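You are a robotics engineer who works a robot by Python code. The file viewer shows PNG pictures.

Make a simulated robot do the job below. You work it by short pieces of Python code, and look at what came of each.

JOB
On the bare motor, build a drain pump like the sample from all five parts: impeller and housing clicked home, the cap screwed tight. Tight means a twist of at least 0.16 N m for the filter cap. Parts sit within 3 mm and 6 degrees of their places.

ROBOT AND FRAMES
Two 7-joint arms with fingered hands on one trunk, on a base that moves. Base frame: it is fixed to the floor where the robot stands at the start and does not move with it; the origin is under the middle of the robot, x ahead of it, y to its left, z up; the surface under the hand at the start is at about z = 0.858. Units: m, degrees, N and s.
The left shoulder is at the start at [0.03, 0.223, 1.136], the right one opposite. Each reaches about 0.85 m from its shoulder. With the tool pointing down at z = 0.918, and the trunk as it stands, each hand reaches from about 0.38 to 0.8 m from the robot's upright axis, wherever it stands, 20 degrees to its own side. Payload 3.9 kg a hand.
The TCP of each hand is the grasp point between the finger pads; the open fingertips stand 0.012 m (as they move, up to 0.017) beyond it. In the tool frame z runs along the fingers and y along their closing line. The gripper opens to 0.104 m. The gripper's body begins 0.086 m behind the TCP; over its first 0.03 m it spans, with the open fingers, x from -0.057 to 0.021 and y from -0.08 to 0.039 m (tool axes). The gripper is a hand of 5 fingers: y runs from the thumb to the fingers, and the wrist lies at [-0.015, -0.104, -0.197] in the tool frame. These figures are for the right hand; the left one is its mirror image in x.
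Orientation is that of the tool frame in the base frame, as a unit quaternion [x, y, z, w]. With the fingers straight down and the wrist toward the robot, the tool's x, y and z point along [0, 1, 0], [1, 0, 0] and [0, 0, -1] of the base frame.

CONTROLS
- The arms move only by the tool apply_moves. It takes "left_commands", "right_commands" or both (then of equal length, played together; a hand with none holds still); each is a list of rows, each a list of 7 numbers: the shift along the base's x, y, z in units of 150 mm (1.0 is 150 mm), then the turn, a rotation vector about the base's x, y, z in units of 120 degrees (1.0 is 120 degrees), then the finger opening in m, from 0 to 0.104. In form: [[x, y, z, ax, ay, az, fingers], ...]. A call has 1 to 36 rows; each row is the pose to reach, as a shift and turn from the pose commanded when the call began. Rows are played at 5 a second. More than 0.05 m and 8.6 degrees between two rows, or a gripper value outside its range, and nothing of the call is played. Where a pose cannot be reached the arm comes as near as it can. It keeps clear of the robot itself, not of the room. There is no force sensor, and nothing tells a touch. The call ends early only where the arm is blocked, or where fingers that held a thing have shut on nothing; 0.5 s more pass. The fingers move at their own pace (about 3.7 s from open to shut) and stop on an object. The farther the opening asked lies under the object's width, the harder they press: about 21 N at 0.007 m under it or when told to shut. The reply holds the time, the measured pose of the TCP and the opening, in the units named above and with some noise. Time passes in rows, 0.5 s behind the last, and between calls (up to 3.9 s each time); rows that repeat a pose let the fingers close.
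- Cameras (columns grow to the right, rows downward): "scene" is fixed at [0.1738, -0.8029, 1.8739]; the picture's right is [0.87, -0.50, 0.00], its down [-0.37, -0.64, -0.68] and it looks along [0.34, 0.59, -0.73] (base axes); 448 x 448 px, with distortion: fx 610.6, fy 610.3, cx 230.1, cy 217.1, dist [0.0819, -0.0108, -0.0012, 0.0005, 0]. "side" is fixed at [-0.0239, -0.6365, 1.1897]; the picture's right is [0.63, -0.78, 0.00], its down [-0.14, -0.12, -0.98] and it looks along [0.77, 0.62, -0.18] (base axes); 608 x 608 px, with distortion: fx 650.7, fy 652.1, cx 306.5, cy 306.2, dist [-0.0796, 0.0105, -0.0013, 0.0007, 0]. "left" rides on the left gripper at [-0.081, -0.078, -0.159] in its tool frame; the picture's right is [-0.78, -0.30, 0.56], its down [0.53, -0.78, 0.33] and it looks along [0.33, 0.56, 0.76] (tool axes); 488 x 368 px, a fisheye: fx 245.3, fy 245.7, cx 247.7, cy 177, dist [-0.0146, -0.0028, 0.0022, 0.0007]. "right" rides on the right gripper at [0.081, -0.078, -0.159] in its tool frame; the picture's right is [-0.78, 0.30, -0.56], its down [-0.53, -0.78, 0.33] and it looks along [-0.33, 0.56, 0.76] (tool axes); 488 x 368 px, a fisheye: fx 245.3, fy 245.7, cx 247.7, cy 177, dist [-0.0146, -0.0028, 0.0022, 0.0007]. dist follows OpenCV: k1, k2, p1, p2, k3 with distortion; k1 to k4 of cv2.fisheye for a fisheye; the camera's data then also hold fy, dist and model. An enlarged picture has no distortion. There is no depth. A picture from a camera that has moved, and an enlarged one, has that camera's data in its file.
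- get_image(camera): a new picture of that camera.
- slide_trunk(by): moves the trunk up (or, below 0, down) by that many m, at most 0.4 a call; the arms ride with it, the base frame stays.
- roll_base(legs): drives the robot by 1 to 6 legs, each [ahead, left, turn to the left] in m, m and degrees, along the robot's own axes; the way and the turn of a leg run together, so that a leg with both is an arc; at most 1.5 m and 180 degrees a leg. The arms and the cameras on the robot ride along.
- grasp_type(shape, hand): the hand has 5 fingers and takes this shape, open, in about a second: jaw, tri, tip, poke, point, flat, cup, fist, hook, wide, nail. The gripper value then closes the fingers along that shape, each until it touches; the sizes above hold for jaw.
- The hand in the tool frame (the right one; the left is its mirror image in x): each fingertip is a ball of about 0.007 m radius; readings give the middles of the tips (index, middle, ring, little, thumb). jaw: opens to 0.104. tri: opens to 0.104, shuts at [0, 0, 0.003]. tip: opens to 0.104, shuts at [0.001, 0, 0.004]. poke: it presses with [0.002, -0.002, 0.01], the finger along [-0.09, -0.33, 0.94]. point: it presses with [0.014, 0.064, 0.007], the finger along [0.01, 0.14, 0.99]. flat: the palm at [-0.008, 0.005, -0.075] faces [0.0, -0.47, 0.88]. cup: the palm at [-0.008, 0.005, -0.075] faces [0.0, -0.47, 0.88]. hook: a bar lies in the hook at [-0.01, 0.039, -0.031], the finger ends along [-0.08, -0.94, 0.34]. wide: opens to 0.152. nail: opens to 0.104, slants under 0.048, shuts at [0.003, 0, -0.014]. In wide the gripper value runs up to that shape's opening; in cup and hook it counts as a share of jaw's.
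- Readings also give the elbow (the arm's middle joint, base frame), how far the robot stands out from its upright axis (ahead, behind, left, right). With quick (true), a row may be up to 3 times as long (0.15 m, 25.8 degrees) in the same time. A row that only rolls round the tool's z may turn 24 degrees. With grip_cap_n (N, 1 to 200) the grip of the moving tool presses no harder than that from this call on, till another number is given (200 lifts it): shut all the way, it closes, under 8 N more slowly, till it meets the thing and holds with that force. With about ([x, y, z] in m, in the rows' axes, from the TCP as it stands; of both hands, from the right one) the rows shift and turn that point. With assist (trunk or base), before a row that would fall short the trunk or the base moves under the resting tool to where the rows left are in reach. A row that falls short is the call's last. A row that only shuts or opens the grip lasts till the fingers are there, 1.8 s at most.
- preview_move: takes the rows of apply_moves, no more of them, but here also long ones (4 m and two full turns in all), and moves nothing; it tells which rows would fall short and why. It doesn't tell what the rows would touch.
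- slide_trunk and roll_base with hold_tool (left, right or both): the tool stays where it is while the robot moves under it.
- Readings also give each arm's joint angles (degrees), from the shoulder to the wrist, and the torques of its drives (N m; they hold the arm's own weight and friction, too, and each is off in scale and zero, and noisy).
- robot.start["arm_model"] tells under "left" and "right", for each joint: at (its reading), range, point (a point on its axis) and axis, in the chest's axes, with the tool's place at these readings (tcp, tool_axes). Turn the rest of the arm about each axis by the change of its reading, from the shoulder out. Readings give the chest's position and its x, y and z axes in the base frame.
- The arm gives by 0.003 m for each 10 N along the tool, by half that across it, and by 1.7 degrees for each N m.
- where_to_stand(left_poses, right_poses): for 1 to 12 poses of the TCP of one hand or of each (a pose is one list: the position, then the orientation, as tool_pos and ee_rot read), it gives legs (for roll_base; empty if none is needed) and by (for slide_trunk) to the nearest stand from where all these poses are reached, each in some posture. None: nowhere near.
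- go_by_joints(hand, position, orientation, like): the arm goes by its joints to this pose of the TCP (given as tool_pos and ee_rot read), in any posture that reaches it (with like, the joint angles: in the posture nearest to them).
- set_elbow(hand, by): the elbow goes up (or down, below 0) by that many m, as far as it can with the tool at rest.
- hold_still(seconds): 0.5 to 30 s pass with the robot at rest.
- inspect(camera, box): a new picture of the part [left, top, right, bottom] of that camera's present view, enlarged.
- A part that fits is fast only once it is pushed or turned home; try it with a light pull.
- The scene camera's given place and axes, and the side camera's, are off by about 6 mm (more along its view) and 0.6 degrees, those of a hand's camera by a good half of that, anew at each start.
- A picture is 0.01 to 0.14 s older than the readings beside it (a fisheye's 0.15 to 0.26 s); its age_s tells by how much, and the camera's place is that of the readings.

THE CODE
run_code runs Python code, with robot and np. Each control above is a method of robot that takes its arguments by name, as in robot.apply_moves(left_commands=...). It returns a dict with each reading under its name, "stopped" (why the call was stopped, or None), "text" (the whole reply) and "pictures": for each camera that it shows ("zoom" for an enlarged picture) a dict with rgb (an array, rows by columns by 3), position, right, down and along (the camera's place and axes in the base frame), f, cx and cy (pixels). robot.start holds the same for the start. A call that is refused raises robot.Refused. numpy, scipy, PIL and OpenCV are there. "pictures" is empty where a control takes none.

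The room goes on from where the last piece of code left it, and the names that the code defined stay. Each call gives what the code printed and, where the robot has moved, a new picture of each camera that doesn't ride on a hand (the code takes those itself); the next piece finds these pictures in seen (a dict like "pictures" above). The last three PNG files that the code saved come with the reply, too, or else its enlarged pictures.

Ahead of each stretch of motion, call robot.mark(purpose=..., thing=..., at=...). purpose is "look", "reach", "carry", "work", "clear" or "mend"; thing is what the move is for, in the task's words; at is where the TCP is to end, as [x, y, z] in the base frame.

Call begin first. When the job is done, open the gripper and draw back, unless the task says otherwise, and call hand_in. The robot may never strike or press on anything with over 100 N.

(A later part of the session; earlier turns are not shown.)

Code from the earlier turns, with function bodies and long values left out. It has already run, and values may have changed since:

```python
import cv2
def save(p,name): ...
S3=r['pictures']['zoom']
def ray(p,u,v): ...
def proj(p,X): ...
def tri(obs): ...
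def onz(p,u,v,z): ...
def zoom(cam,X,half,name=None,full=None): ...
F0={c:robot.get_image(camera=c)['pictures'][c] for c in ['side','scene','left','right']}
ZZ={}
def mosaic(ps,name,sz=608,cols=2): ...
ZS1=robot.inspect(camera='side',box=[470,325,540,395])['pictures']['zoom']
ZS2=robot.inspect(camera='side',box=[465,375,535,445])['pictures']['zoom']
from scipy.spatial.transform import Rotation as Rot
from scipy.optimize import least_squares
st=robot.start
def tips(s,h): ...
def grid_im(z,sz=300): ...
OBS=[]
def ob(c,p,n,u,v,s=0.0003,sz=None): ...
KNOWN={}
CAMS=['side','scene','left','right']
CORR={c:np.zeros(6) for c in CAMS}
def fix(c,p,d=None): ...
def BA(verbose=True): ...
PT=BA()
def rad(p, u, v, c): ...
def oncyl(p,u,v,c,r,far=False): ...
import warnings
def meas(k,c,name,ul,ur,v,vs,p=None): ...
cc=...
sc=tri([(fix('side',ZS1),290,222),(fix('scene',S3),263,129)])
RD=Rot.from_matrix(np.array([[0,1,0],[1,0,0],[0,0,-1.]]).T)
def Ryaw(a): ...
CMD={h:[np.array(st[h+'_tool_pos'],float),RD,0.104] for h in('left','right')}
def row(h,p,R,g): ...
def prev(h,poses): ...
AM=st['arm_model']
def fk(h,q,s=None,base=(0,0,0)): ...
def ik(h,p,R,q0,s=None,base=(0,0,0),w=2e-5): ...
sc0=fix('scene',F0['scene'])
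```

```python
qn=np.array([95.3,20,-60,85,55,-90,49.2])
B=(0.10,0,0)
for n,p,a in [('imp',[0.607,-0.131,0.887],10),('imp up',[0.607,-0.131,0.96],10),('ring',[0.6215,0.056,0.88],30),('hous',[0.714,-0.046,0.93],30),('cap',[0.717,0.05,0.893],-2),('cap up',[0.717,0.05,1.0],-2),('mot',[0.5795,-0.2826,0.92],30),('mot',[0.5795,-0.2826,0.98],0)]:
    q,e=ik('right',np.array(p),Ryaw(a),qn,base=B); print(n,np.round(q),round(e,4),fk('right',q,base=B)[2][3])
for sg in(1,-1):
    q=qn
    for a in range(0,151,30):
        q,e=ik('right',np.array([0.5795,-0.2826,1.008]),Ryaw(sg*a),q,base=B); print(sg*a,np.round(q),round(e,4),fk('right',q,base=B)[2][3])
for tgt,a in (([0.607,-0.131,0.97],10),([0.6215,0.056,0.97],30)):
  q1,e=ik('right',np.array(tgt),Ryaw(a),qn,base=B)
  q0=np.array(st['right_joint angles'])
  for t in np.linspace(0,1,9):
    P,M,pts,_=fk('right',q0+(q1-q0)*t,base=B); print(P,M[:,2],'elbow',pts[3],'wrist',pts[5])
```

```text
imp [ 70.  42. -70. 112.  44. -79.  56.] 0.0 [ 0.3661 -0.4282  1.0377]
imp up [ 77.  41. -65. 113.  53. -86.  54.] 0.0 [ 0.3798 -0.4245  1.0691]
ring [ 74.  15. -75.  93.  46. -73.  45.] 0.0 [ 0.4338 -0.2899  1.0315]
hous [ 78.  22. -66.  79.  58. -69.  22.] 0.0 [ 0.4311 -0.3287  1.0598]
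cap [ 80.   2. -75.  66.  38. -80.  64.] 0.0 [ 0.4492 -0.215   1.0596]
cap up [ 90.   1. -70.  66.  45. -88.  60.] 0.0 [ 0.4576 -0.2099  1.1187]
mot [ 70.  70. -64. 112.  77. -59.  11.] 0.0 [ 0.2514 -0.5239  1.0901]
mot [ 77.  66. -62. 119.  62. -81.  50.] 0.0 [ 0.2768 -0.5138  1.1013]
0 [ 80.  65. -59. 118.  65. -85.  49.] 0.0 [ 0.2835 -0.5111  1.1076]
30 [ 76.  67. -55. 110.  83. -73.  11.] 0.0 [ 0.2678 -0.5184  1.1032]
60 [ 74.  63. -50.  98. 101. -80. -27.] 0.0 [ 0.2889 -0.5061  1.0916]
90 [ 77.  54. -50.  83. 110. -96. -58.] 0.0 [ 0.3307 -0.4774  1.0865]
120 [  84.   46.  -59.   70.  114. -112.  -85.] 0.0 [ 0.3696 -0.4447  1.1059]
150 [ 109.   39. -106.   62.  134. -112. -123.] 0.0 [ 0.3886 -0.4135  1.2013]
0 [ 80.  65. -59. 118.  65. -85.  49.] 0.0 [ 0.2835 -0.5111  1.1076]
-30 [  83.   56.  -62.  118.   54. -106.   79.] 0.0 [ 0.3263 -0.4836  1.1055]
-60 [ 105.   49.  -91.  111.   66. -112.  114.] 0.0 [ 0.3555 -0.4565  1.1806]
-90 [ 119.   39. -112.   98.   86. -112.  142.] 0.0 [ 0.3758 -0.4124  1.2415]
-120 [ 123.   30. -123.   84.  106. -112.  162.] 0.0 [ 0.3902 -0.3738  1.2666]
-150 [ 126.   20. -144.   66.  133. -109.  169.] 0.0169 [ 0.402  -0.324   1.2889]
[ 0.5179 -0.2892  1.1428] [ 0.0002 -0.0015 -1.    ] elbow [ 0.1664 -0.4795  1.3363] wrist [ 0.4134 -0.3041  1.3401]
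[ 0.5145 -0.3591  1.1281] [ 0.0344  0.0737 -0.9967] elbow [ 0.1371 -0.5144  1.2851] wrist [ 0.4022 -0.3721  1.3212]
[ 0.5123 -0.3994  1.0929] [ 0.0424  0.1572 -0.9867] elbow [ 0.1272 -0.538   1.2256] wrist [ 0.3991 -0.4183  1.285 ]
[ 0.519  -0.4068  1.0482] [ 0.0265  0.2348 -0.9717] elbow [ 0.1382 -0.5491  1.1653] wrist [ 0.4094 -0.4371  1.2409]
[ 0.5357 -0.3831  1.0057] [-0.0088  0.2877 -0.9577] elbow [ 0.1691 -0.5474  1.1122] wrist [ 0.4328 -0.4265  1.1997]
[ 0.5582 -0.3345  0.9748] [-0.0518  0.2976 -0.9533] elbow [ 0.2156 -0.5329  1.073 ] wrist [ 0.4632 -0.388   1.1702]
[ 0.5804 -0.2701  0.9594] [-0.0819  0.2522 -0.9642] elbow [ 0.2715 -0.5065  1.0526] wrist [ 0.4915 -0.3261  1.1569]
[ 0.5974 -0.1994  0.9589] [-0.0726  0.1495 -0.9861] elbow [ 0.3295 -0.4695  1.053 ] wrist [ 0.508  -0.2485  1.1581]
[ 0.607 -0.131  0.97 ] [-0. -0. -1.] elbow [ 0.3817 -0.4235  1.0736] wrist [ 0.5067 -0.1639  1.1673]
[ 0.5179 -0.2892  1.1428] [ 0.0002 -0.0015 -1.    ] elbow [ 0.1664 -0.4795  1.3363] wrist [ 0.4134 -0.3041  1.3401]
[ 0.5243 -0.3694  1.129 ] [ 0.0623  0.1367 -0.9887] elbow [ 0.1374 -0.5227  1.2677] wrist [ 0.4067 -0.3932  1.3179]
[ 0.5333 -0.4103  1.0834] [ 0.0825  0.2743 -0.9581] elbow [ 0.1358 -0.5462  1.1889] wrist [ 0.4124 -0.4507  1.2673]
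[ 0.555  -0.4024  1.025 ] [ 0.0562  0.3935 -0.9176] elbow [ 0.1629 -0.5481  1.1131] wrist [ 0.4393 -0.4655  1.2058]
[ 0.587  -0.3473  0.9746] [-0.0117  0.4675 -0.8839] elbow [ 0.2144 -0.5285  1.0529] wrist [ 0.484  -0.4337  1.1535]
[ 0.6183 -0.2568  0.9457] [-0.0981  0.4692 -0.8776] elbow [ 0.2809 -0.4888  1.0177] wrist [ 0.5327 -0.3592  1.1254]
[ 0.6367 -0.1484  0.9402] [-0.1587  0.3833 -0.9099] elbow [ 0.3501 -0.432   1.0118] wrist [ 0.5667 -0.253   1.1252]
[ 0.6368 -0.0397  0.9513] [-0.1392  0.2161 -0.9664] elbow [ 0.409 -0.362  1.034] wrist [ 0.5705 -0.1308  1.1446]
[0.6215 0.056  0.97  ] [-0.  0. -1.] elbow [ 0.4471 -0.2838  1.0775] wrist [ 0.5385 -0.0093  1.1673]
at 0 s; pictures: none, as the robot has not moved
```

```python
B=(0.08,0.06,0)
for n,p,a in [('imp',[0.607,-0.131,0.887],10),('ring',[0.6215,0.056,0.88],25),('hous',[0.714,-0.046,0.93],30),('cap',[0.717,0.05,0.893],-2),('mot',[0.5795,-0.2826,0.92],25),('mot',[0.5795,-0.2826,0.98],0)]:
    q,e=ik('right',np.array(p),Ryaw(a),qn,base=B); print(n,np.round(q),round(e,4),fk('right',q,base=B)[2][3])
for sg in(1,-1):
    q=qn
    for a in range(0,121,30):
        q,e=ik('right',np.array([0.5795,-0.2826,1.008]),Ryaw(sg*a),q,base=B); print(sg*a,np.round(q),round(e,4),fk('right',q,base=B)[2][3])
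tg=np.array([0.607,-0.131,1.0])-B
q1,e=ik('right',tg,Ryaw(0),qn); print(q1)
for t in np.linspace(0,1,9):
    P,M,pts,_=fk('right',q0+(q1-q0)*t); print(P,M[:,2],'elbow',pts[3],'wrist',pts[5])
# vanes
lp=fix('left',ZZ['left','imp'])
for u,v in [(611,243),(650,170),(757,158),(833,227),(791,305),(679,312)]:
    X=onz(lp,u-488,v,0.8788)-PT['imp']; print(np.degrees(np.arctan2(X[1],X[0])),np.hypot(*X[:2]))
```

```text
imp [ 69.  49. -68. 109.  49. -72.  48.] 0.0 [ 0.3194 -0.3993  1.0481]
ring [ 73.  23. -73.  95.  46. -73.  44.] 0.0 [ 0.4018 -0.271   1.0318]
hous [ 77.  27. -63.  75.  62. -68.  13.] 0.0 [ 0.4001 -0.2952  1.0589]
cap [ 79.  10. -73.  69.  40. -78.  59.] 0.0 [ 0.4265 -0.1986  1.0569]
mot [ 69.  73. -63. 104.  81. -58.   5.] 0.0 [ 0.218  -0.4697  1.0956]
mot [ 77.  71. -62. 111.  66. -74.  39.] 0.0 [ 0.2324 -0.4657  1.1087]
0 [ 80.  70. -60. 110.  68. -78.  38.] 0.0 [ 0.2387 -0.4634  1.1132]
30 [ 76.  70. -55. 100.  88. -72.  -2.] 0.0 [ 0.2344 -0.4648  1.108 ]
60 [ 76.  64. -51.  86. 104. -83. -39.] 0.0 [ 0.2652 -0.449   1.0978]
90 [  80.   54.  -52.   70.  109. -102.  -69.] 0.0 [ 0.3127 -0.4177  1.098 ]
120 [  96.   47.  -79.   56.  121. -112. -101.] 0.0 [ 0.3478 -0.3881  1.1486]
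0 [ 80.  70. -60. 110.  68. -78.  38.] 0.0 [ 0.2387 -0.4634  1.1132]
-30 [ 82.  62. -62. 112.  55. -98.  70.] 0.0 [ 0.2758 -0.4444  1.1102]
-60 [  95.   55.  -79.  106.   57. -112.  100.] 0.0 [ 0.3145 -0.4189  1.1439]
-90 [ 116.   45. -109.   94.   78. -112.  131.] 0.0 [ 0.3398 -0.3807  1.2209]
-120 [ 122.   35. -124.   78.   99. -112.  152.] 0.0 [ 0.3613 -0.3362  1.2556]
[ 80.9641  45.514  -61.554  109.2933  55.5921 -90.7116  54.824 ]
[ 0.4179 -0.2892  1.1428] [ 0.0002 -0.0015 -1.    ] elbow [ 0.0664 -0.4795  1.3363] wrist [ 0.3134 -0.3041  1.3401]
[ 0.4147 -0.3606  1.1346] [ 0.0415  0.0673 -0.9969] elbow [ 0.0359 -0.5129  1.2882] wrist [ 0.3011 -0.3715  1.327 ]
[ 0.4121 -0.4056  1.106 ] [ 0.0568  0.1453 -0.9878] elbow [ 0.0244 -0.5361  1.2318] wrist [ 0.2964 -0.4198  1.297 ]
[ 0.4182 -0.4204  1.0665] [ 0.0479  0.2196 -0.9744] elbow [ 0.0334 -0.5482  1.1745] wrist [ 0.3051 -0.4435  1.2582]
[ 0.435  -0.4062  1.0276] [ 0.0187  0.2727 -0.9619] elbow [ 0.0619 -0.5488  1.124 ] wrist [ 0.3276 -0.4401  1.221 ]
[ 0.4593 -0.368   0.9984] [-0.021   0.2863 -0.9579] elbow [ 0.1061 -0.5378  1.0868] wrist [ 0.3591 -0.4101  1.194 ]
[ 0.4858 -0.3138  0.984 ] [-0.0531  0.2469 -0.9676] elbow [ 0.16   -0.516   1.0678] wrist [ 0.3911 -0.3569  1.1822]
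[ 0.5093 -0.2522  0.9852] [-0.0537  0.1494 -0.9874] elbow [ 0.2164 -0.4841  1.0691] wrist [ 0.4145 -0.2863  1.185 ]
[ 0.527 -0.191  1.   ] [-0.  0. -1.] elbow [ 0.268  -0.4437  1.0903] wrist [ 0.4225 -0.206   1.1973]
64.02350757536591 0.019874961956817285
4.095706064748023 0.0195543155969407
-55.408897050793 0.01975507596640894
-116.85704655336093 0.019435333600885923
-177.3420565608471 0.01946623332566346
123.74497107484211 0.02003054460272175
at 0 s; pictures: none, as the robot has not moved
```

```python
robot.mark(purpose='reach',thing='impeller',at=[0.607,-0.131,0.889])
s=robot.roll_base(legs=[[0.08,0.06,0]]); print(s['text'])
tg=np.array([0.607,-0.131,0.99])
q0=np.array(s['right_joint angles'])
q1,e=ik('right',tg,Ryaw(4),qn,s); print(q1,e)
for t in np.linspace(0,1,9):
    P,M,pts,_=fk('right',q0+(q1-q0)*t,s); print(P,M[:,2],'elbow',pts[3],'wrist',pts[5])
```

```text
clock: 1.8
left_tool_pos: [0.6903, 0.0942, 1.0992]
left_ee_rot: [0.707, 0.708, 0.0, -0.002]
left_grip_width: 0.1037
left_shape: jaw
left_fingertips: [[-0.0065, 0.0582, 0.0032], [0.0105, 0.0591, 0.004], [0.0279, 0.0601, 0.0], [0.0433, 0.0569, -0.0183], [-0.0001, -0.0588, 0.0023]]
left_joint angles: [95.4, 11.0, -60.0, 72.3, 49.9, -97.0, 49.3]
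left_joint torques: [19.68, -0.19, 5.69, 1.79, -0.81, 0.55, -0.07]
left_elbow: [0.4309, 0.3301, 1.1527]
right_tool_pos: [0.4976, -0.2316, 1.1419]
right_ee_rot: [0.706, 0.708, 0.0, -0.001]
right_grip_width: 0.1035
right_shape: jaw
right_fingertips: [[0.0051, 0.0581, 0.0027], [-0.0107, 0.059, 0.0045], [-0.0271, 0.0593, 0.0004], [-0.0432, 0.0573, -0.0194], [-0.0001, -0.0593, 0.0017]]
right_joint angles: [-1.1, 126.5, 27.2, 118.1, 105.8, -60.3, 45.3]
right_joint torques: [7.3, 7.41, 4.64, -3.78, -0.58, 0.47, -0.04]
right_elbow: [0.1454, -0.4196, 1.3369]
trunk travel left (down, up): [-0.253, 0.138]
robot x, y, heading: [0.0765, 0.0576, 0.2]
stands out: [0.689, 0.392, 0.346, 0.563]
chest position: [0.0698, 0.0576, 1.1369]
chest axes: [[0.9975, 0.0021, -0.0712], [-0.002, 1.0, 0.0013], [0.0713, -0.0012, 0.9975]]
[ 79.7613  46.4677 -61.6844 109.0721  56.4265 -87.3287  50.9642] 6.34081968214358e-06
[ 0.4964 -0.2302  1.1427] [ 0.0014  0.0012 -1.    ] elbow [ 0.145  -0.4217  1.3345] wrist [ 0.3917 -0.2458  1.3398]
[ 0.4943 -0.3005  1.134 ] [ 0.0436  0.0681 -0.9967] elbow [ 0.1153 -0.4546  1.2869] wrist [ 0.3802 -0.3128  1.3261]
[ 0.4926 -0.345   1.1052] [ 0.0595  0.1432 -0.9879] elbow [ 0.104  -0.4775  1.2313] wrist [ 0.3761 -0.3609  1.2956]
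[ 0.4992 -0.36    1.0656] [ 0.0513  0.2146 -0.9754] elbow [ 0.1126 -0.4896  1.1747] wrist [ 0.3849 -0.3849  1.2564]
[ 0.5159 -0.3462  1.0261] [ 0.0229  0.2658 -0.9638] elbow [ 0.1401 -0.4904  1.1245] wrist [ 0.4071 -0.3822  1.2183]
[ 0.54   -0.3085  0.9957] [-0.0162  0.2791 -0.9602] elbow [ 0.183 -0.48   1.087] wrist [ 0.4382 -0.3533  1.1899]
[ 0.5661 -0.2545  0.9795] [-0.0484  0.241  -0.9693] elbow [ 0.2356 -0.4589  1.0668] wrist [ 0.4702 -0.3014  1.1762]
[ 0.5893 -0.1927  0.9782] [-0.0505  0.1461 -0.988 ] elbow [ 0.2912 -0.428   1.0663] wrist [ 0.4943 -0.2322  1.1769]
[ 0.607 -0.131  0.99 ] [-0.0001  0.     -1.    ] elbow [ 0.3427 -0.3887  1.0852] wrist [ 0.5038 -0.1533  1.1873]
at 2 s; pictures: scene, side
```

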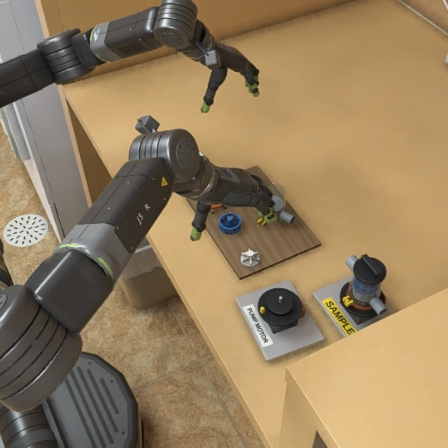

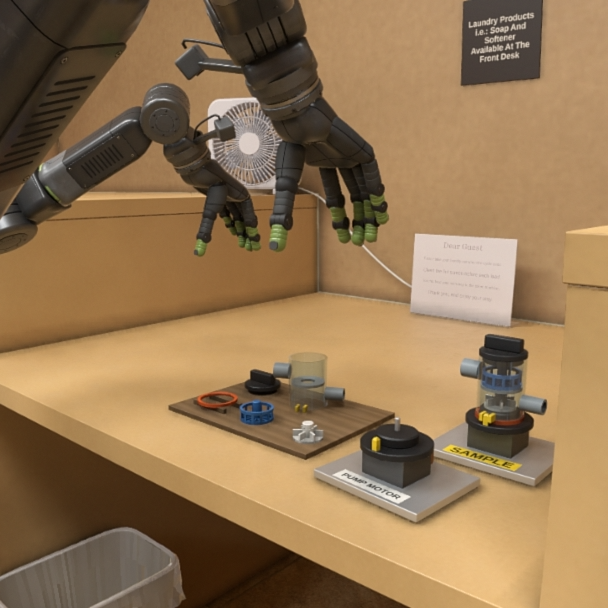

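```python
def zoomf(c,X,size,full=None):
    full=robot.get_image(camera=c)['pictures'][c] if full is None else full
    ff=fix(c,full); d=np.linalg.norm(np.array(X)-ff['position'])
    return zoom(c,X,max(8,int(full['f']*size/d)),full=ff)
def circ(c,r,n=72):
    a=np.linspace(0,2*np.pi,n,endpoint=False); return np.array(c)+np.stack([r*np.cos(a),r*np.sin(a),0*a],1)
def draw(c,z,pts=(),sz=None,col=(255,0,0)):
    im=np.asarray(z['rgb']).astype(np.uint8).copy(); k=1
    if sz: k=sz/im.shape[0]; im=cv2.resize(im,(sz,sz),interpolation=cv2.INTER_CUBIC)
    for P in pts:
        for u,v in proj(fix(c,z),P)*k:
            if 0<=u<im.shape[1] and 0<=v<im.shape[0]: cv2.circle(im,(int(u),int(v)),1,col,-1)
    return im
W1={}
ims=[]
for c,k in [('right','shaft'),('right','pin'),('right','imp'),('right','basket'),('right','shelf'),('right','lugL'),('right','bFL'),('right','bBR'),('right','pFR'),('scene','imp'),('left','imp'),('left','basket'),('left','shelf'),('left','lugL'),('left','bBR'),('left','bFR')]:
    try:
        W1[c,k]=zoomf(c,PT[k],0.022); im=draw(c,W1[c,k],[PT[k]],300); cv2.putText(im,c+' '+k,(5,15),0,0.5,(255,0,0),1); ims.append(im)
    except Exception as e: print(c,k,e)
mosaic(ims,'a.png',300,4)
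s1=s
```

```text
at 2 s; pictures: a.png
```

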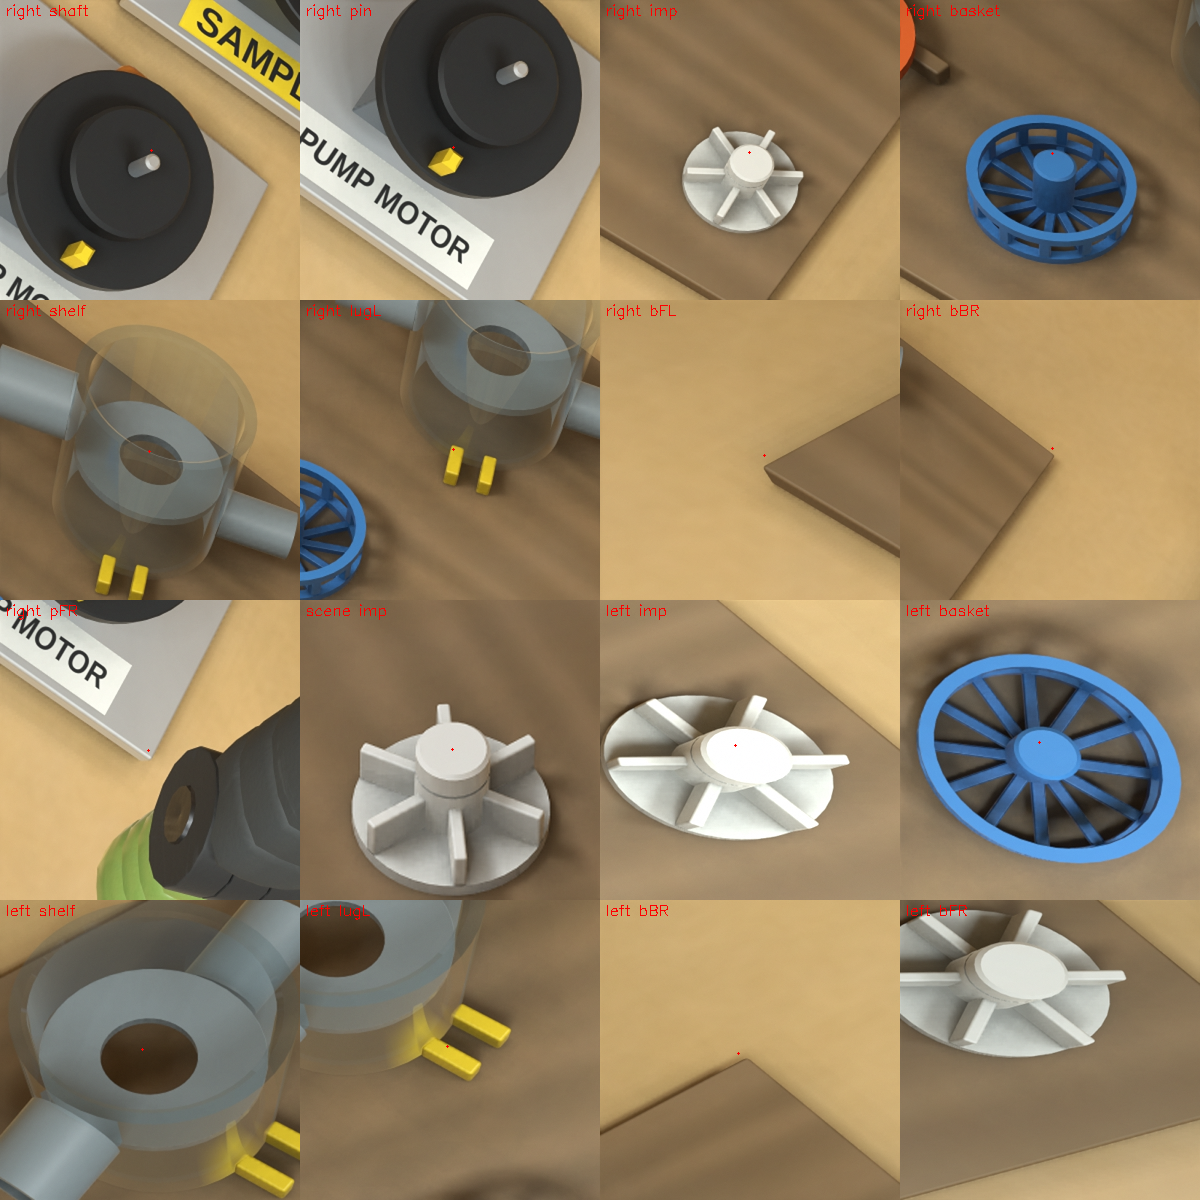

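```python
def camintool(s,h,p):
    R=Rot.from_quat(s[h+'_ee_rot']).inv(); return R.apply(p['position']-np.array(s[h+'_tool_pos'])),R.apply(p['along']),R.apply(p['right'])
for h in('left','right'):
    print(camintool(st,h,F0[h]));print(camintool(s1,h,W1[h,'imp']))
robot.mark(purpose='reach',thing='impeller',at=[0.607,-0.131,0.889])
s=robot.go_by_joints(hand='right',position=tg.tolist(),orientation=Ryaw(4).as_quat().tolist(),like=q1.tolist()); print(s['text'])
s=robot.grasp_type(shape='tri',hand='right'); print(s['text'])
```

```text
(array([-0.0822, -0.0764, -0.157 ]), array([0.3325, 0.5564, 0.7616]), array([-0.7778, -0.2948,  0.555 ]))
(array([-0.0803, -0.0782, -0.1574]), array([0.3349, 0.5555, 0.7611]), array([-0.7766, -0.2946,  0.5568]))
(array([ 0.0797, -0.077 , -0.1606]), array([-0.3338,  0.5543,  0.7625]), array([-0.7761,  0.2975, -0.556 ]))
(array([ 0.0805, -0.0791, -0.1592]), array([-0.3345,  0.5555,  0.7613]), array([-0.7764,  0.2955, -0.5567]))
clock: 5.8
left_tool_pos: [0.6908, 0.0943, 1.0989]
left_ee_rot: [0.707, 0.708, 0.0, -0.002]
left_grip_width: 0.1037
left_shape: jaw
left_fingertips: [[-0.0065, 0.0582, 0.0032], [0.0105, 0.0591, 0.004], [0.0279, 0.0601, 0.0], [0.0433, 0.0569, -0.0183], [-0.0001, -0.0588, 0.0023]]
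left_joint angles: [95.5, 11.0, -60.0, 72.4, 49.9, -97.2, 49.3]
left_joint torques: [18.95, -0.72, 5.51, 1.63, -0.7, 0.56, -0.13]
left_elbow: [0.4309, 0.3301, 1.1527]
right_tool_pos: [0.6065, -0.1297, 0.9899]
right_ee_rot: [0.682, 0.731, 0.0, -0.001]
right_grip_width: 0.1035
right_shape: jaw
right_fingertips: [[0.0051, 0.0581, 0.0027], [-0.0107, 0.059, 0.0045], [-0.0271, 0.0593, 0.0004], [-0.0432, 0.0573, -0.0194], [-0.0001, -0.0593, 0.0017]]
right_joint angles: [80.8, 46.8, -62.8, 109.5, 57.0, -87.1, 51.6]
right_joint torques: [14.04, 0.37, 6.33, 1.16, -0.76, 0.4, -0.07]
right_elbow: [0.3417, -0.392, 1.0896]
trunk travel left (down, up): [-0.253, 0.138]
robot x, y, heading: [0.0763, 0.0575, 0.2]
stands out: [0.689, 0.392, 0.346, 0.527]
chest position: [0.0717, 0.0583, 1.1366]
chest axes: [[0.9973, 0.002, -0.0728], [-0.0019, 1.0, 0.001], [0.0728, -0.0009, 0.9973]]
clock: 6.7
left_tool_pos: [0.6908, 0.0942, 1.0989]
left_ee_rot: [0.707, 0.708, 0.0, -0.002]
left_grip_width: 0.1037
left_shape: jaw
left_fingertips: [[-0.0065, 0.0582, 0.0032], [0.0105, 0.0591, 0.004], [0.0279, 0.0601, 0.0], [0.0433, 0.0569, -0.0183], [-0.0001, -0.0588, 0.0023]]
left_joint angles: [95.5, 11.0, -60.0, 72.4, 49.9, -97.2, 49.3]
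left_joint torques: [19.43, -0.37, 5.84, 1.68, -0.76, 0.58, -0.17]
left_elbow: [0.4309, 0.3301, 1.1527]
right_tool_pos: [0.6064, -0.1297, 0.9898]
right_ee_rot: [0.682, 0.731, -0.001, -0.002]
right_grip_width: 0.102
right_shape: tri
right_fingertips: [[0.0087, 0.0588, 0.0032], [-0.0096, 0.0598, 0.0034], [-0.0253, -0.0071, -0.0506], [-0.0374, -0.0086, -0.0571], [0.0005, -0.0602, 0.0017]]
right_joint angles: [80.8, 46.8, -62.8, 109.5, 57.0, -87.1, 51.6]
right_joint torques: [13.91, 0.77, 5.88, 0.72, -0.67, 0.46, -0.05]
right_elbow: [0.3417, -0.392, 1.0896]
trunk travel left (down, up): [-0.253, 0.138]
robot x, y, heading: [0.0763, 0.0575, 0.2]
stands out: [0.689, 0.392, 0.346, 0.527]
chest position: [0.0717, 0.0583, 1.1366]
chest axes: [[0.9973, 0.002, -0.0728], [-0.0019, 1.0, 0.001], [0.0728, -0.0009, 0.9973]]
at 7 s; pictures: scene, side
```

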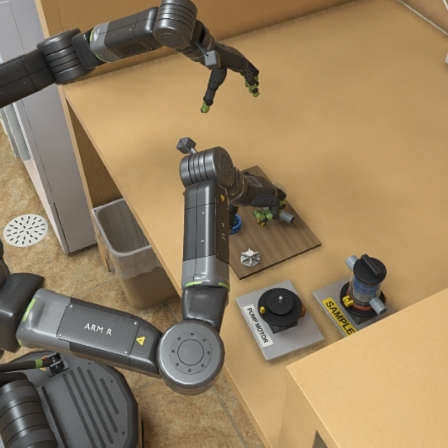

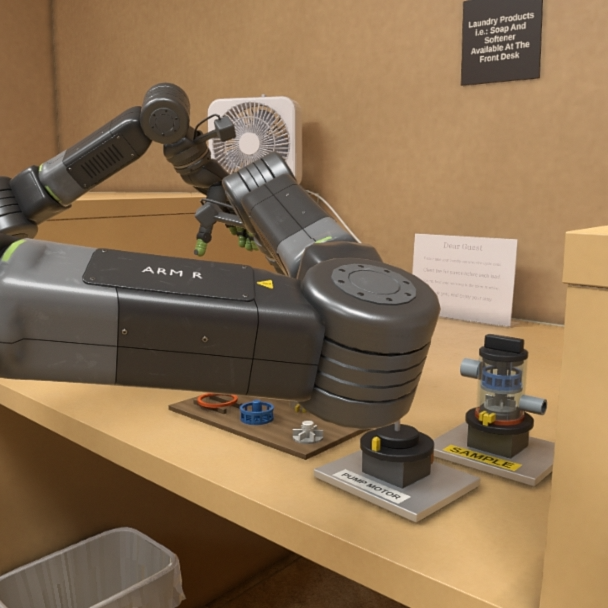

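```python
s2=s
F2=robot.get_image(camera='right')['pictures']['right']
print(camintool(s2,'right',F2))
W2={};ims=[]
for c,k in [('right','shaft'),('right','pin'),('right','imp'),('right','basket'),('right','shelf'),('right','lugL'),('right','bFL'),('right','bBR'),('right','bFR'),('right','pFL'),('right','bBL'),('right','cap')]:
    try:
        W2[c,k]=zoomf(c,PT[k],0.022); im=draw(c,W2[c,k],[PT[k]],300); cv2.putText(im,c+' '+k,(5,15),0,0.5,(255,0,0),1); ims.append(im)
    except Exception as e: print(c,k,e)
mosaic(ims,'a.png',300,4)
save({'rgb':cv2.resize(draw('right',F2,[tips(s2,'right')]),None,fx=2,fy=2,interpolation=cv2.INTER_CUBIC)},'b.png')
robot.mark(purpose='reach',thing='impeller',at=[0.607,-0.131,0.889])
s=robot.set_elbow(hand='right',by=0.15)
def show(s,h='right'):
    R=Rot.from_quat(s[h+'_ee_rot']); rv=np.degrees((R*RD.inv()).as_euler('zyx'))
    print('t',s['clock'],'stopped',s['stopped'],'pos',s[h+'_tool_pos'],'yaw,ry,rx',np.round(rv,2),'grip',s[h+'_grip_width'])
    print(' q',s[h+'_joint angles'],'tau',s[h+'_joint torques'],'elbow',s[h+'_elbow'],'chest',s['chest position'])
    print(' tips',np.array(s[h+'_fingertips']).tolist())
show(s)
```

```text
(array([ 0.0798, -0.0774, -0.1602]), array([-0.3338,  0.5585,  0.7594]), array([-0.7748,  0.2964, -0.5585]))
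t 8.4 stopped None pos [0.6065, -0.1307, 0.9886] yaw,ry,rx [3.97 0.25 0.07] grip 0.102
 q [122.0, 47.0, -116.3, 109.4, 72.6, -59.7, 64.9] tau [13.86, -2.3, 6.49, -1.66, -0.53, 0.22, -0.11] elbow [0.3234, -0.3896, 1.2405] chest [0.0713, 0.0586, 1.1371]
 tips [[0.0087, 0.0588, 0.0032], [-0.0096, 0.0598, 0.0034], [-0.0245, -0.007, -0.0553], [-0.0363, -0.0079, -0.0612], [0.0005, -0.0602, 0.0017]]
at 8 s; pictures: scene, side, a.png, b.png
```

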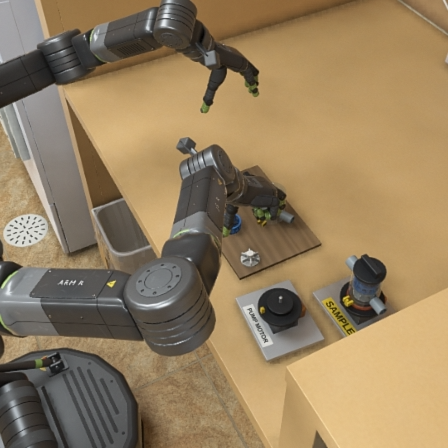

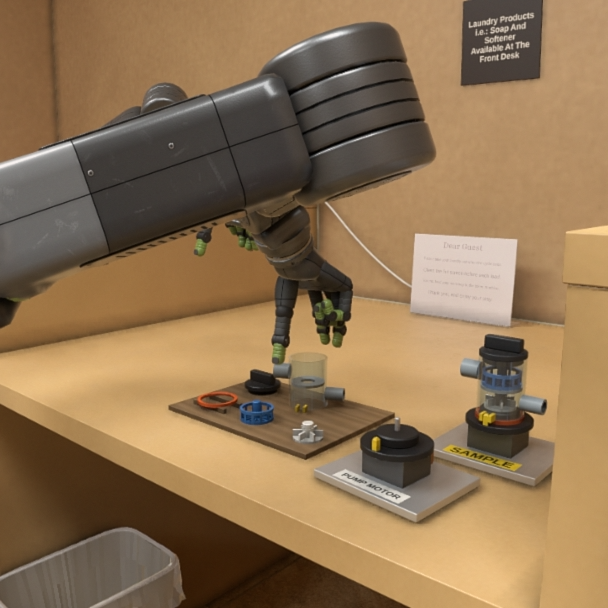

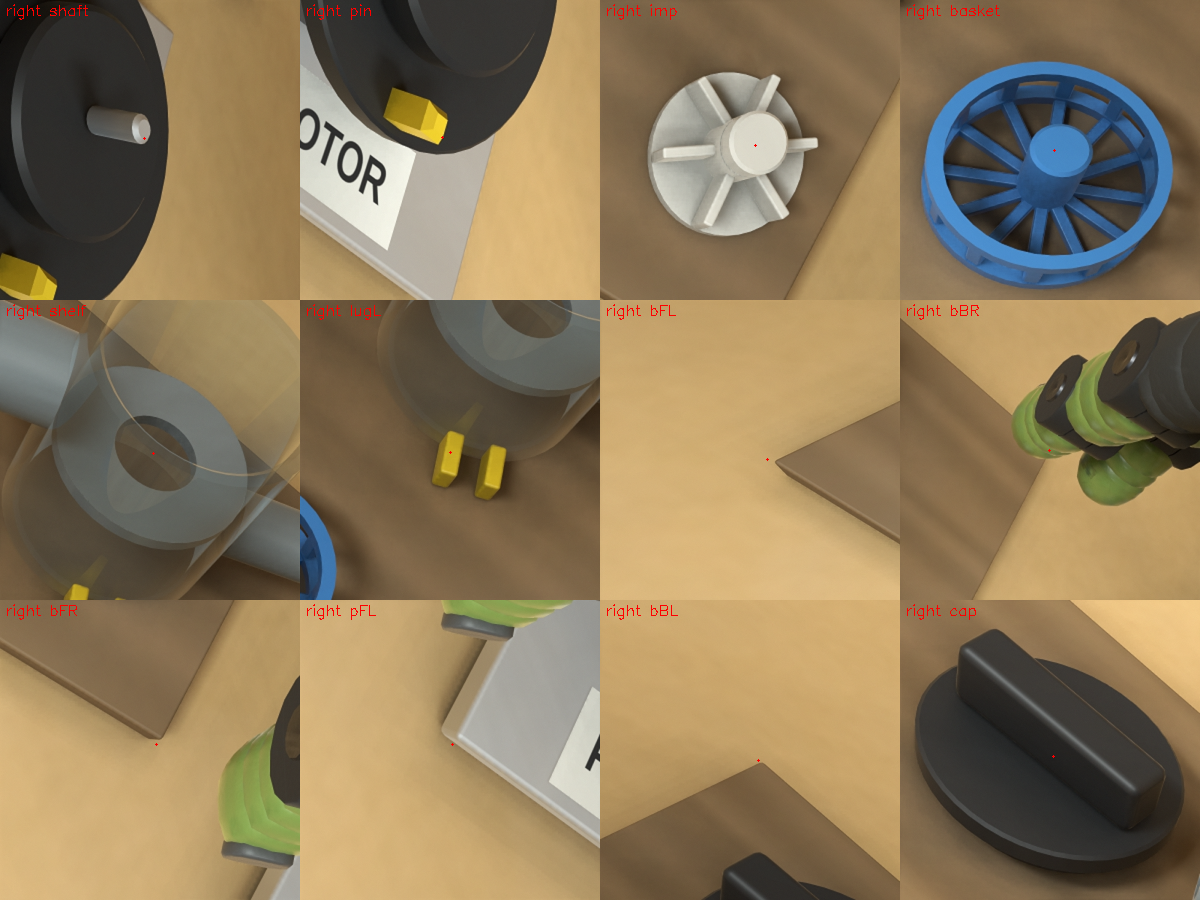

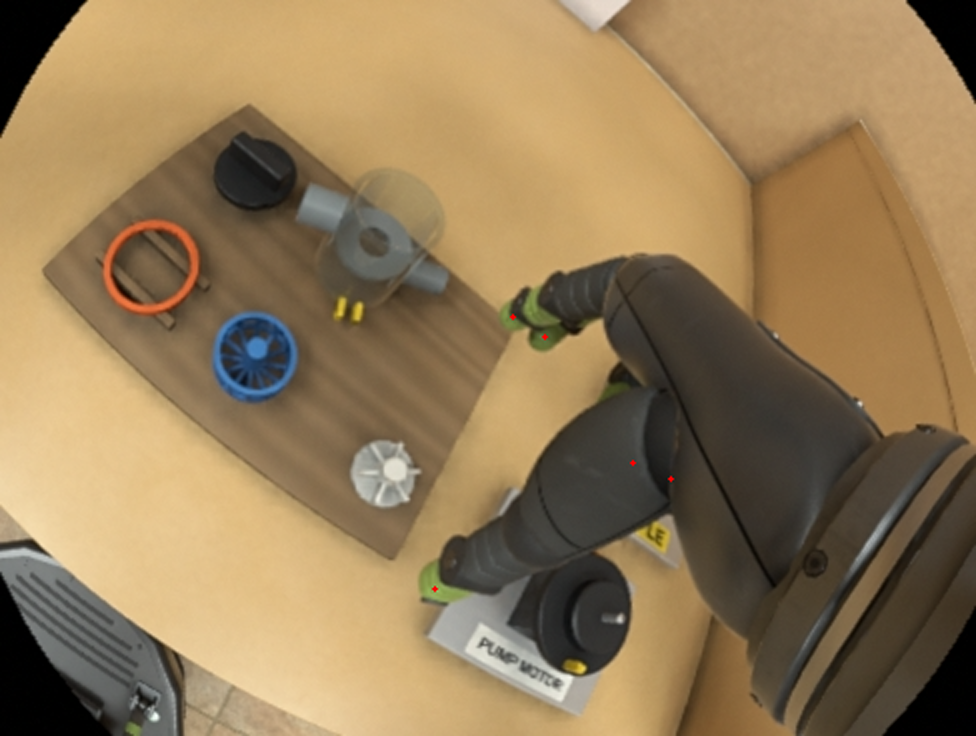

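```python
for c,k,u,v in [('right','shaft',153,162),('right','pin',153,160),('right','imp',151,162),('right','basket',153,163),('right','shelf',151,160),('right','lugL',154,158),('right','bFL',163,166),('right','bBR',154,155),('right','pFR',152,160),('scene','imp',152,149),('left','imp',149,155),('left','basket',148,154),('left','shelf',149,156),('left','lugL',154,156),('left','bBR',147,158)]:
    ob(c,W1[c,k],k,u,v,0.0004,300)
for c,k,u,v in [('right','shaft',143,129),('right','imp',758-600,143),('right','basket',159,149),('right','shelf',155.5,153),('right','lugL',152,151),('right','bFL',174,161),('right','bFR',160,140),('right','pFL',156,138),('right','bBL',162,162)]:
    ob(c,W2[c,k],k,u,v,0.0004,300)
ob('right',W2['right','lugL'],'lugR',195,164,0.0004,300)
def BA(verbose=True):
    names=sorted({o[2] for o in OBS if o[2] not in KNOWN})
    X0=[tri([(fix(o[0],o[1]),o[3],o[4]) for o in OBS if o[2]==n])[0] for n in names]
    pre=[];shots=[]
    for c,p,n,u,v,s in OBS:
        q=fix(c,p,np.zeros(6)); o,d=ray(q,u,v); R=np.stack([q['right'],q['down'],q['along']],1); dc=R.T@d
        e1=np.cross(dc,[0,1,0]);e1/=np.linalg.norm(e1);e2=np.cross(dc,e1)
        sh=-1
        if c in('left','right'):
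            key=(c,tuple(p['position']))
            if key not in shots: shots.append(key)
            sh=shots.index(key)
        pre.append((CAMS.index(c),o,R,np.stack([e1,e2]),n,s,sh))
    groups=sorted({k[:-1] for k in KNOWN})
    n1=24+3*len(names); n2=n1+6*len(shots)
    def res(x):
        D=x[:24].reshape(4,6); P=dict(zip(names,x[24:n1].reshape(-1,3))); S=x[n1:n2].reshape(-1,6); G=x[n2:].reshape(-1,3)
        P.update({k:v+G[groups.index(k[:-1])] for k,v in KNOWN.items()})
        cache={};r=[]
        for ci,o,R,E,n,s,sh in pre:
            if (ci,sh) not in cache:
                d=D[ci]+(S[sh] if sh>=0 else 0); cache[ci,sh]=(d[:3],Rot.from_rotvec(d[3:]).as_matrix())
            t,Rm=cache[ci,sh]
            r+=list(E@(Rm.T@(R.T@(P[n]-o)-t))/s)
        for i in range(4):
            k=1 if i<2 else 0.55
            r+=list(D[i,:3]/(np.array([.004,.004,.007])*k))+list(D[i,3:]/(np.radians(0.4)*k))
        r+=list((S/np.array([.0008]*3+[np.radians(0.12)]*3)).ravel())+list(G.ravel()/0.0008)
        zs=[P[k][2] for k in('bFL','bFR','bBR','bBL')]; r+=list((zs-np.mean(zs))/0.0002)
        zs=[P[k][2] for k in('pFL','pFR','pBR')]; r+=list((zs-np.mean(zs))/0.0002)
        return np.array(r)
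    x0=np.concatenate([np.concatenate([CORR[c] for c in CAMS]),np.ravel(X0),np.zeros(6*len(shots)+3*len(groups))])
    s=least_squares(res,x0,x_scale=0.001,loss='soft_l1',f_scale=2)
    for i,c in enumerate(CAMS): CORR[c]=s.x[6*i:6*i+6]; print(c,CORR[c][:3]*1000,np.degrees(CORR[c][3:]))
    P=dict(zip(names,s.x[24:n1].reshape(-1,3)))
    C=np.linalg.inv(s.jac.T@s.jac); sd=np.sqrt(np.diag(C))[24:n1].reshape(-1,3)
    r=res(s.x)
    if verbose:
        for i,n in enumerate(names): print(n,P[n],np.round(sd[i]*1000,2))
    for i,o in enumerate(OBS):
        if np.hypot(*r[2*i:2*i+2])>1.7: print('res',o[0],o[2],r[2*i:2*i+2]*o[5]*1000)
    print('rms',np.sqrt(np.mean(r**2)),dict(zip(groups,s.x[n2:].reshape(-1,3)*1000)))
    return P
PT.update(BA())
def ball(c,z,X,r=0.007,n=28):
    d=X-fix(c,z)['position'];d/=np.linalg.norm(d);e1=np.cross(d,[0,0,1]);e1/=np.linalg.norm(e1);e2=np.cross(d,e1)
    a=np.linspace(0,2*np.pi,n,endpoint=False)
    return X+r*(np.outer(np.cos(a),e1)+np.outer(np.sin(a),e2))
s3=s
z3=zoomf('side',s['right_tool_pos'],0.055)
save({'rgb':draw('side',z3,[ball('side',z3,t) for t in tips(s,'right')[[0,1,4]]])},'a.png')
```

```text
side [ 0.7787 -4.6726 -3.0292] [ 0.0541 -0.0335  0.0789]
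scene [-2.1127  0.5603  2.1999] [-0.3862  0.0147  0.1489]
left [ 0.1582  0.7533 -1.8532] [-0.0719 -0.1271  0.1095]
right [-3.2228  1.4819  6.0636] [-0.3712 -0.1282 -0.0135]
bBL [0.7758 0.1092 0.8661] [1.27 1.2  1.09]
bBR [ 0.7643 -0.1696  0.8661] [1.18 0.85 1.08]
bFL [0.5767 0.1169 0.8661] [0.92 1.11 1.08]
bFR [ 0.5651 -0.1616  0.866 ] [0.88 0.77 1.07]
basket [ 0.6179 -0.0292  0.8934] [0.86 0.79 1.  ]
cab [ 0.4288 -0.5005  1.1638] [1.54 1.35 1.31]
cardBL [1.468  0.2111 0.8623] [7.71 3.72 2.95]
cardTL [1.4815 0.2097 1.07  ] [8.43 3.92 2.17]
imp [ 0.6076 -0.1309  0.8885] [0.87 0.74 1.  ]
lugL [ 0.6798 -0.0535  0.8767] [0.96 0.81 1.05]
lugR [ 0.6843 -0.0642  0.8766] [0.98 0.82 1.06]
pBR [ 0.6288 -0.3644  0.8699] [1.17 0.93 1.09]
pFL [ 0.5311 -0.201   0.8698] [0.89 0.78 1.07]
pFR [ 0.5113 -0.3485  0.8698] [0.99 0.89 1.09]
pin [ 0.5435 -0.2778  0.9248] [0.87 0.76 0.97]
ring [0.6219 0.0561 0.8788] [1.03 1.1  1.15]
shaft [ 0.5798 -0.2828  0.9378] [0.88 0.76 0.93]
shelf [ 0.7143 -0.0457  0.9035] [0.98 0.82 1.02]
res right pin [ 0.4988 -0.2706]
res right pFR [-0.7662  0.4871]
rms 0.5304094815589712 {'left': array([0.3306, 0.0935, 0.24  ]), 'right': array([-0.0137, -0.152 ,  0.0279])}
at 8 s; pictures: a.png
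```

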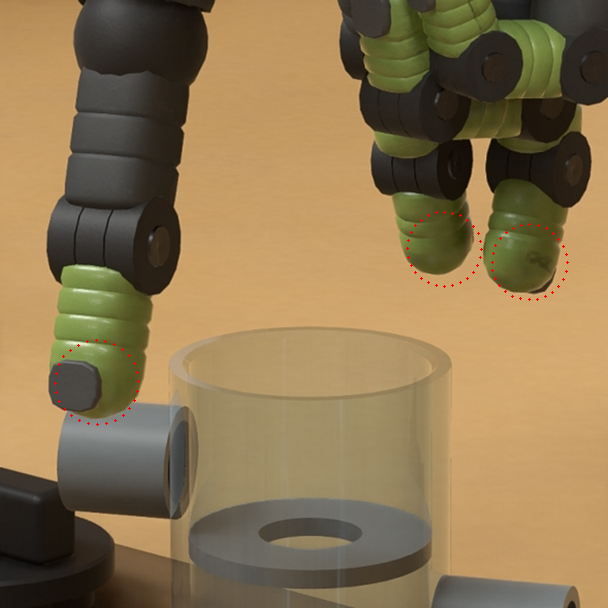

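```python
CMD['right']=[np.array([0.607,-0.131,0.99]),Ryaw(4),0.104]
CMD['left']=[np.array(s['left_tool_pos']),RD,0.104]
from scipy.interpolate import PchipInterpolator
def plan(h,wps,v=0.03,w=6.5,n=None,gfrac=(0,0.8),nmin=2):
    # wps: list of (pos, yaw or Rot, grip); smooth path through them with ease in/out
    p0,R0,g0=CMD[h]
    P=[np.zeros(6)];G=[g0]
    for p,a,g in wps:
        R=a if isinstance(a,Rot) else (R0 if a is None else Ryaw(a))
        P.append(np.concatenate([np.array(p)-p0,np.degrees((R*R0.inv()).as_rotvec())])); G.append(G[-1] if g is None else g)
    P=np.array(P); d=np.maximum(np.linalg.norm(np.diff(P[:,:3],axis=0),axis=1)/v,np.linalg.norm(np.diff(P[:,3:],axis=0),axis=1)/w)+1e-6
    S=np.concatenate([[0],np.cumsum(d)]); f=PchipInterpolator(S,P,axis=0)
    if n is None: n=int(max(nmin,np.ceil(S[-1]*1.25+2)))
    t=np.arange(1,n+1)/n; e=min(0.35,3/n) if n>3 else 0.3
    u=np.where(t<e,t*t/(2*e),np.where(t>1-e,(1-e)-(1-t)**2/(2*e),t-e/2))/(1-e)
    Q=f(u*S[-1]); gs=np.array(G)[np.clip(np.searchsorted(S,u*S[-1]-1e-9),1,len(G)-1)]
    return [[*(q[:3]/0.15),*(q[3:]/120),g] for q,g in zip(Q,gs)]
def play(rows,**kw):
    global s
    a={h+'_commands':[[float(x) for x in r] for r in rs] for h,rs in rows.items()}
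    s=robot.apply_moves(**a,**kw)
    for h,rs in rows.items():
        r=np.array(rs[-1]); CMD[h]=[CMD[h][0]+r[:3]*0.15,Rot.from_rotvec(np.radians(r[3:6]*120))*CMD[h][1],r[6]]
        print(h,'cmd',CMD[h][0],np.round(np.degrees((CMD[h][1]*RD.inv()).as_euler('zyx')),2)); show(s,h)
    if s['stopped'] or 'short' in s['text']: print(s['text'])
    return s
def move(wps,h='right',kw={},**k): return play({h:plan(h,wps,**k)},**kw)
def pv(rows):
    t=robot.preview_move(**{h+'_commands':[[float(x) for x in r] for r in rs] for h,rs in rows.items()})['text']; print([l for l in t.split('\n') if 'fingertips' not in l]); return 'short' not in t
gp=PT['imp']-Ryaw(4).apply([0,0.0015,0]); gp[2]=0.893
rows={'right':plan('right',[(gp,4,0.034)],n=12),'left':plan('left',[([0.60,0.33,1.10],0,0.104)],n=12)}
if pv(rows):
    robot.mark(purpose='reach',thing='impeller',at=gp.tolist())
    play(rows)
def look(X,size=0.04,cams=('side','right','scene'),extra=(),name='a.png',fing=(0,1,4),sz=608):
    Z={};ims=[]
    for c in cams:
        Z[c]=zoomf(c,X,size); ims.append(draw(c,Z[c],[ball(c,Z[c],t) for t in tips(s,'right')[list(fing)]]+list(extra),sz))
    mosaic(ims,name,sz,len(cams)); return Z
Z=look(PT['imp'])
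```

```text
['every row is in reach']
right cmd [ 0.6062 -0.131   0.893 ] [ 4.  0. -0.]
t 11.9 stopped None pos [0.6053, -0.1317, 0.8913] yaw,ry,rx [3.97 0.25 0.07] grip 0.0345
 q [110.5, 46.3, -120.0, 109.6, 57.0, -53.2, 74.4] tau [13.56, -1.57, 6.26, -0.62, -0.66, 0.2, -0.07] elbow [0.3374, -0.3856, 1.1989] chest [0.0705, 0.0595, 1.1389]
 tips [[0.0087, 0.0236, 0.0041], [-0.0079, 0.0244, 0.0038], [-0.0245, -0.007, -0.0553], [-0.0372, -0.0076, -0.0619], [0.0003, -0.025, 0.0027]]
left cmd [0.6  0.33 1.1 ] [ 0.  0. -0.]
t 11.9 stopped None pos [0.5981, 0.3296, 1.0997] yaw,ry,rx [0.08 0.08 0.08] grip 0.1037
 q [84.7, 49.2, -45.8, 103.2, 63.4, -101.3, 39.8] tau [15.26, 1.2, 5.69, 0.95, -0.5, 0.66, -0.12] elbow [0.3314, 0.5235, 1.1132] chest [0.0705, 0.0595, 1.1389]
 tips [[-0.0065, 0.0582, 0.0032], [0.0105, 0.0591, 0.004], [0.0279, 0.0601, 0.0], [0.0433, 0.0569, -0.0183], [-0.0001, -0.0588, 0.0023]]
at 12 s; pictures: scene, side, a.png
```

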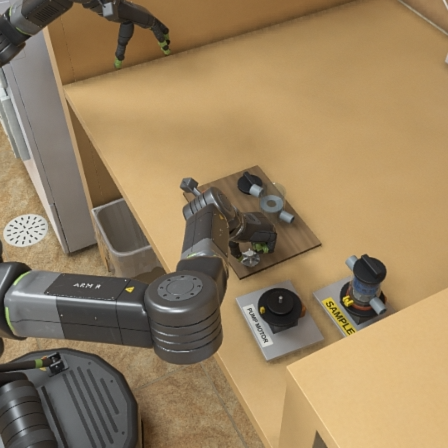

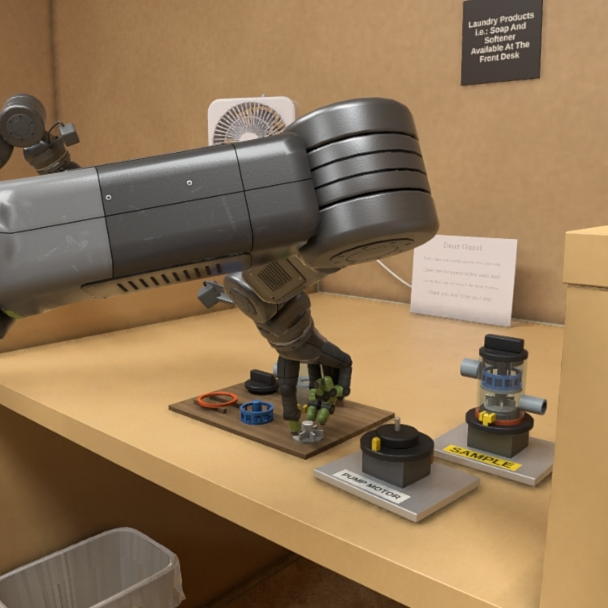

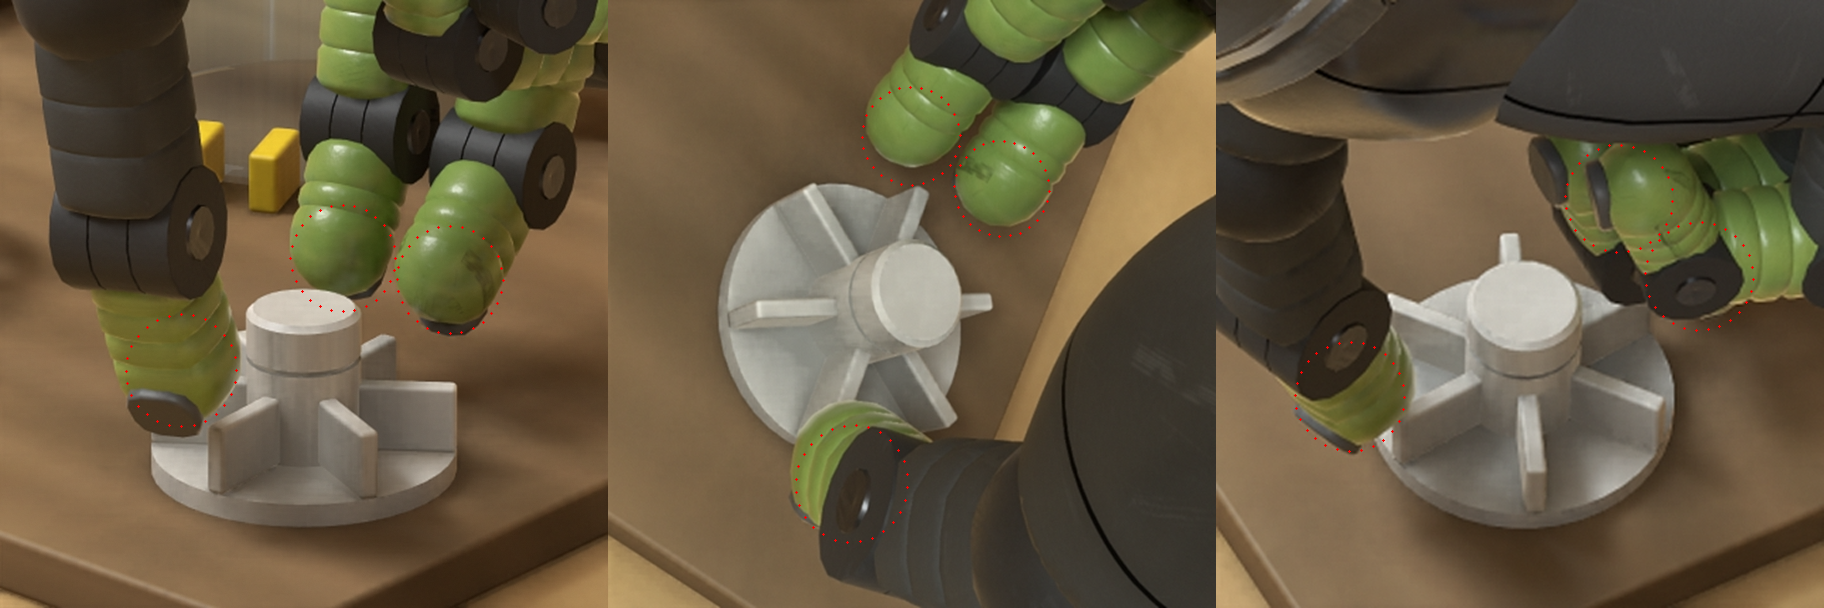

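```python
sd,rt=fix('side',Z['side']),fix('right',Z['right']); k=488/608
def anchor(p,u,v,X):
    o,d=ray(p,u,v); e=(X-o)-d*((X-o)@d); q=dict(p); q['position']=p['position']+e; print('anchor shift',e*1000); return q
rt=anchor(rt,309*k,293*k,PT['imp'])
print(tri([(sd,304,307),(rt,309*k,293*k)]))
print(tri([(sd,342,243),(rt,304*k,119*k)]),tri([(sd,449,272),(rt,394*k,180*k)]),tri([(sd,178,368),(rt,248*k,478*k)]))
print(tips(s,'right')[[0,1,4]])
```

```text
anchor shift [ 0.1993  0.303  -0.0391]
(array([ 0.6077, -0.131 ,  0.8885]), [np.float64(0.1), np.float64(0.1)])
(array([ 0.6301, -0.1196,  0.8883]), [np.float64(0.1), np.float64(0.1)]) (array([ 0.6313, -0.1368,  0.8879]), [np.float64(0.0), np.float64(0.0)]) (array([ 0.5809, -0.1325,  0.889 ]), [np.float64(0.4), np.float64(0.4)])
[[ 0.6282 -0.1214  0.8871]
 [ 0.6302 -0.1379  0.8874]
 [ 0.5803 -0.1331  0.8887]]
at 12 s; pictures: none, as the robot has not moved
```

```python
gp=CMD['right'][0]+[0,-0.0005,-0.0021]
robot.mark(purpose='reach',thing='impeller',at=gp.tolist())
r1=row('right',gp,Ryaw(4),0.026)
play({'right':[r1,r1[:6]+[0.0],r1[:6]+[0.0]]})
Z=look(PT['imp'],extra=[circ([*PT['imp'][:2],0.869],0.02),circ([*PT['imp'][:2],0.8877],0.0075,24)])
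```

```text
right cmd [ 0.6062 -0.1315  0.8909] [ 4.  0. -0.]
t 14.4 stopped None pos [0.6058, -0.1306, 0.8895] yaw,ry,rx [ 3.97  0.16 -0.01] grip 0.0061
 q [111.5, 45.9, -121.2, 109.6, 57.2, -52.7, 75.0] tau [14.0, -2.3, 5.82, -0.65, -0.51, 0.14, -0.05] elbow [0.3399, -0.3863, 1.1983] chest [0.0691, 0.06, 1.1372]
 tips [[0.0088, 0.0055, 0.0033], [-0.0084, 0.0078, 0.0046], [-0.0243, -0.0074, -0.0608], [-0.036, -0.0076, -0.0665], [0.0012, -0.0142, 0.0015]]
at 14 s; pictures: scene, side, a.png
```

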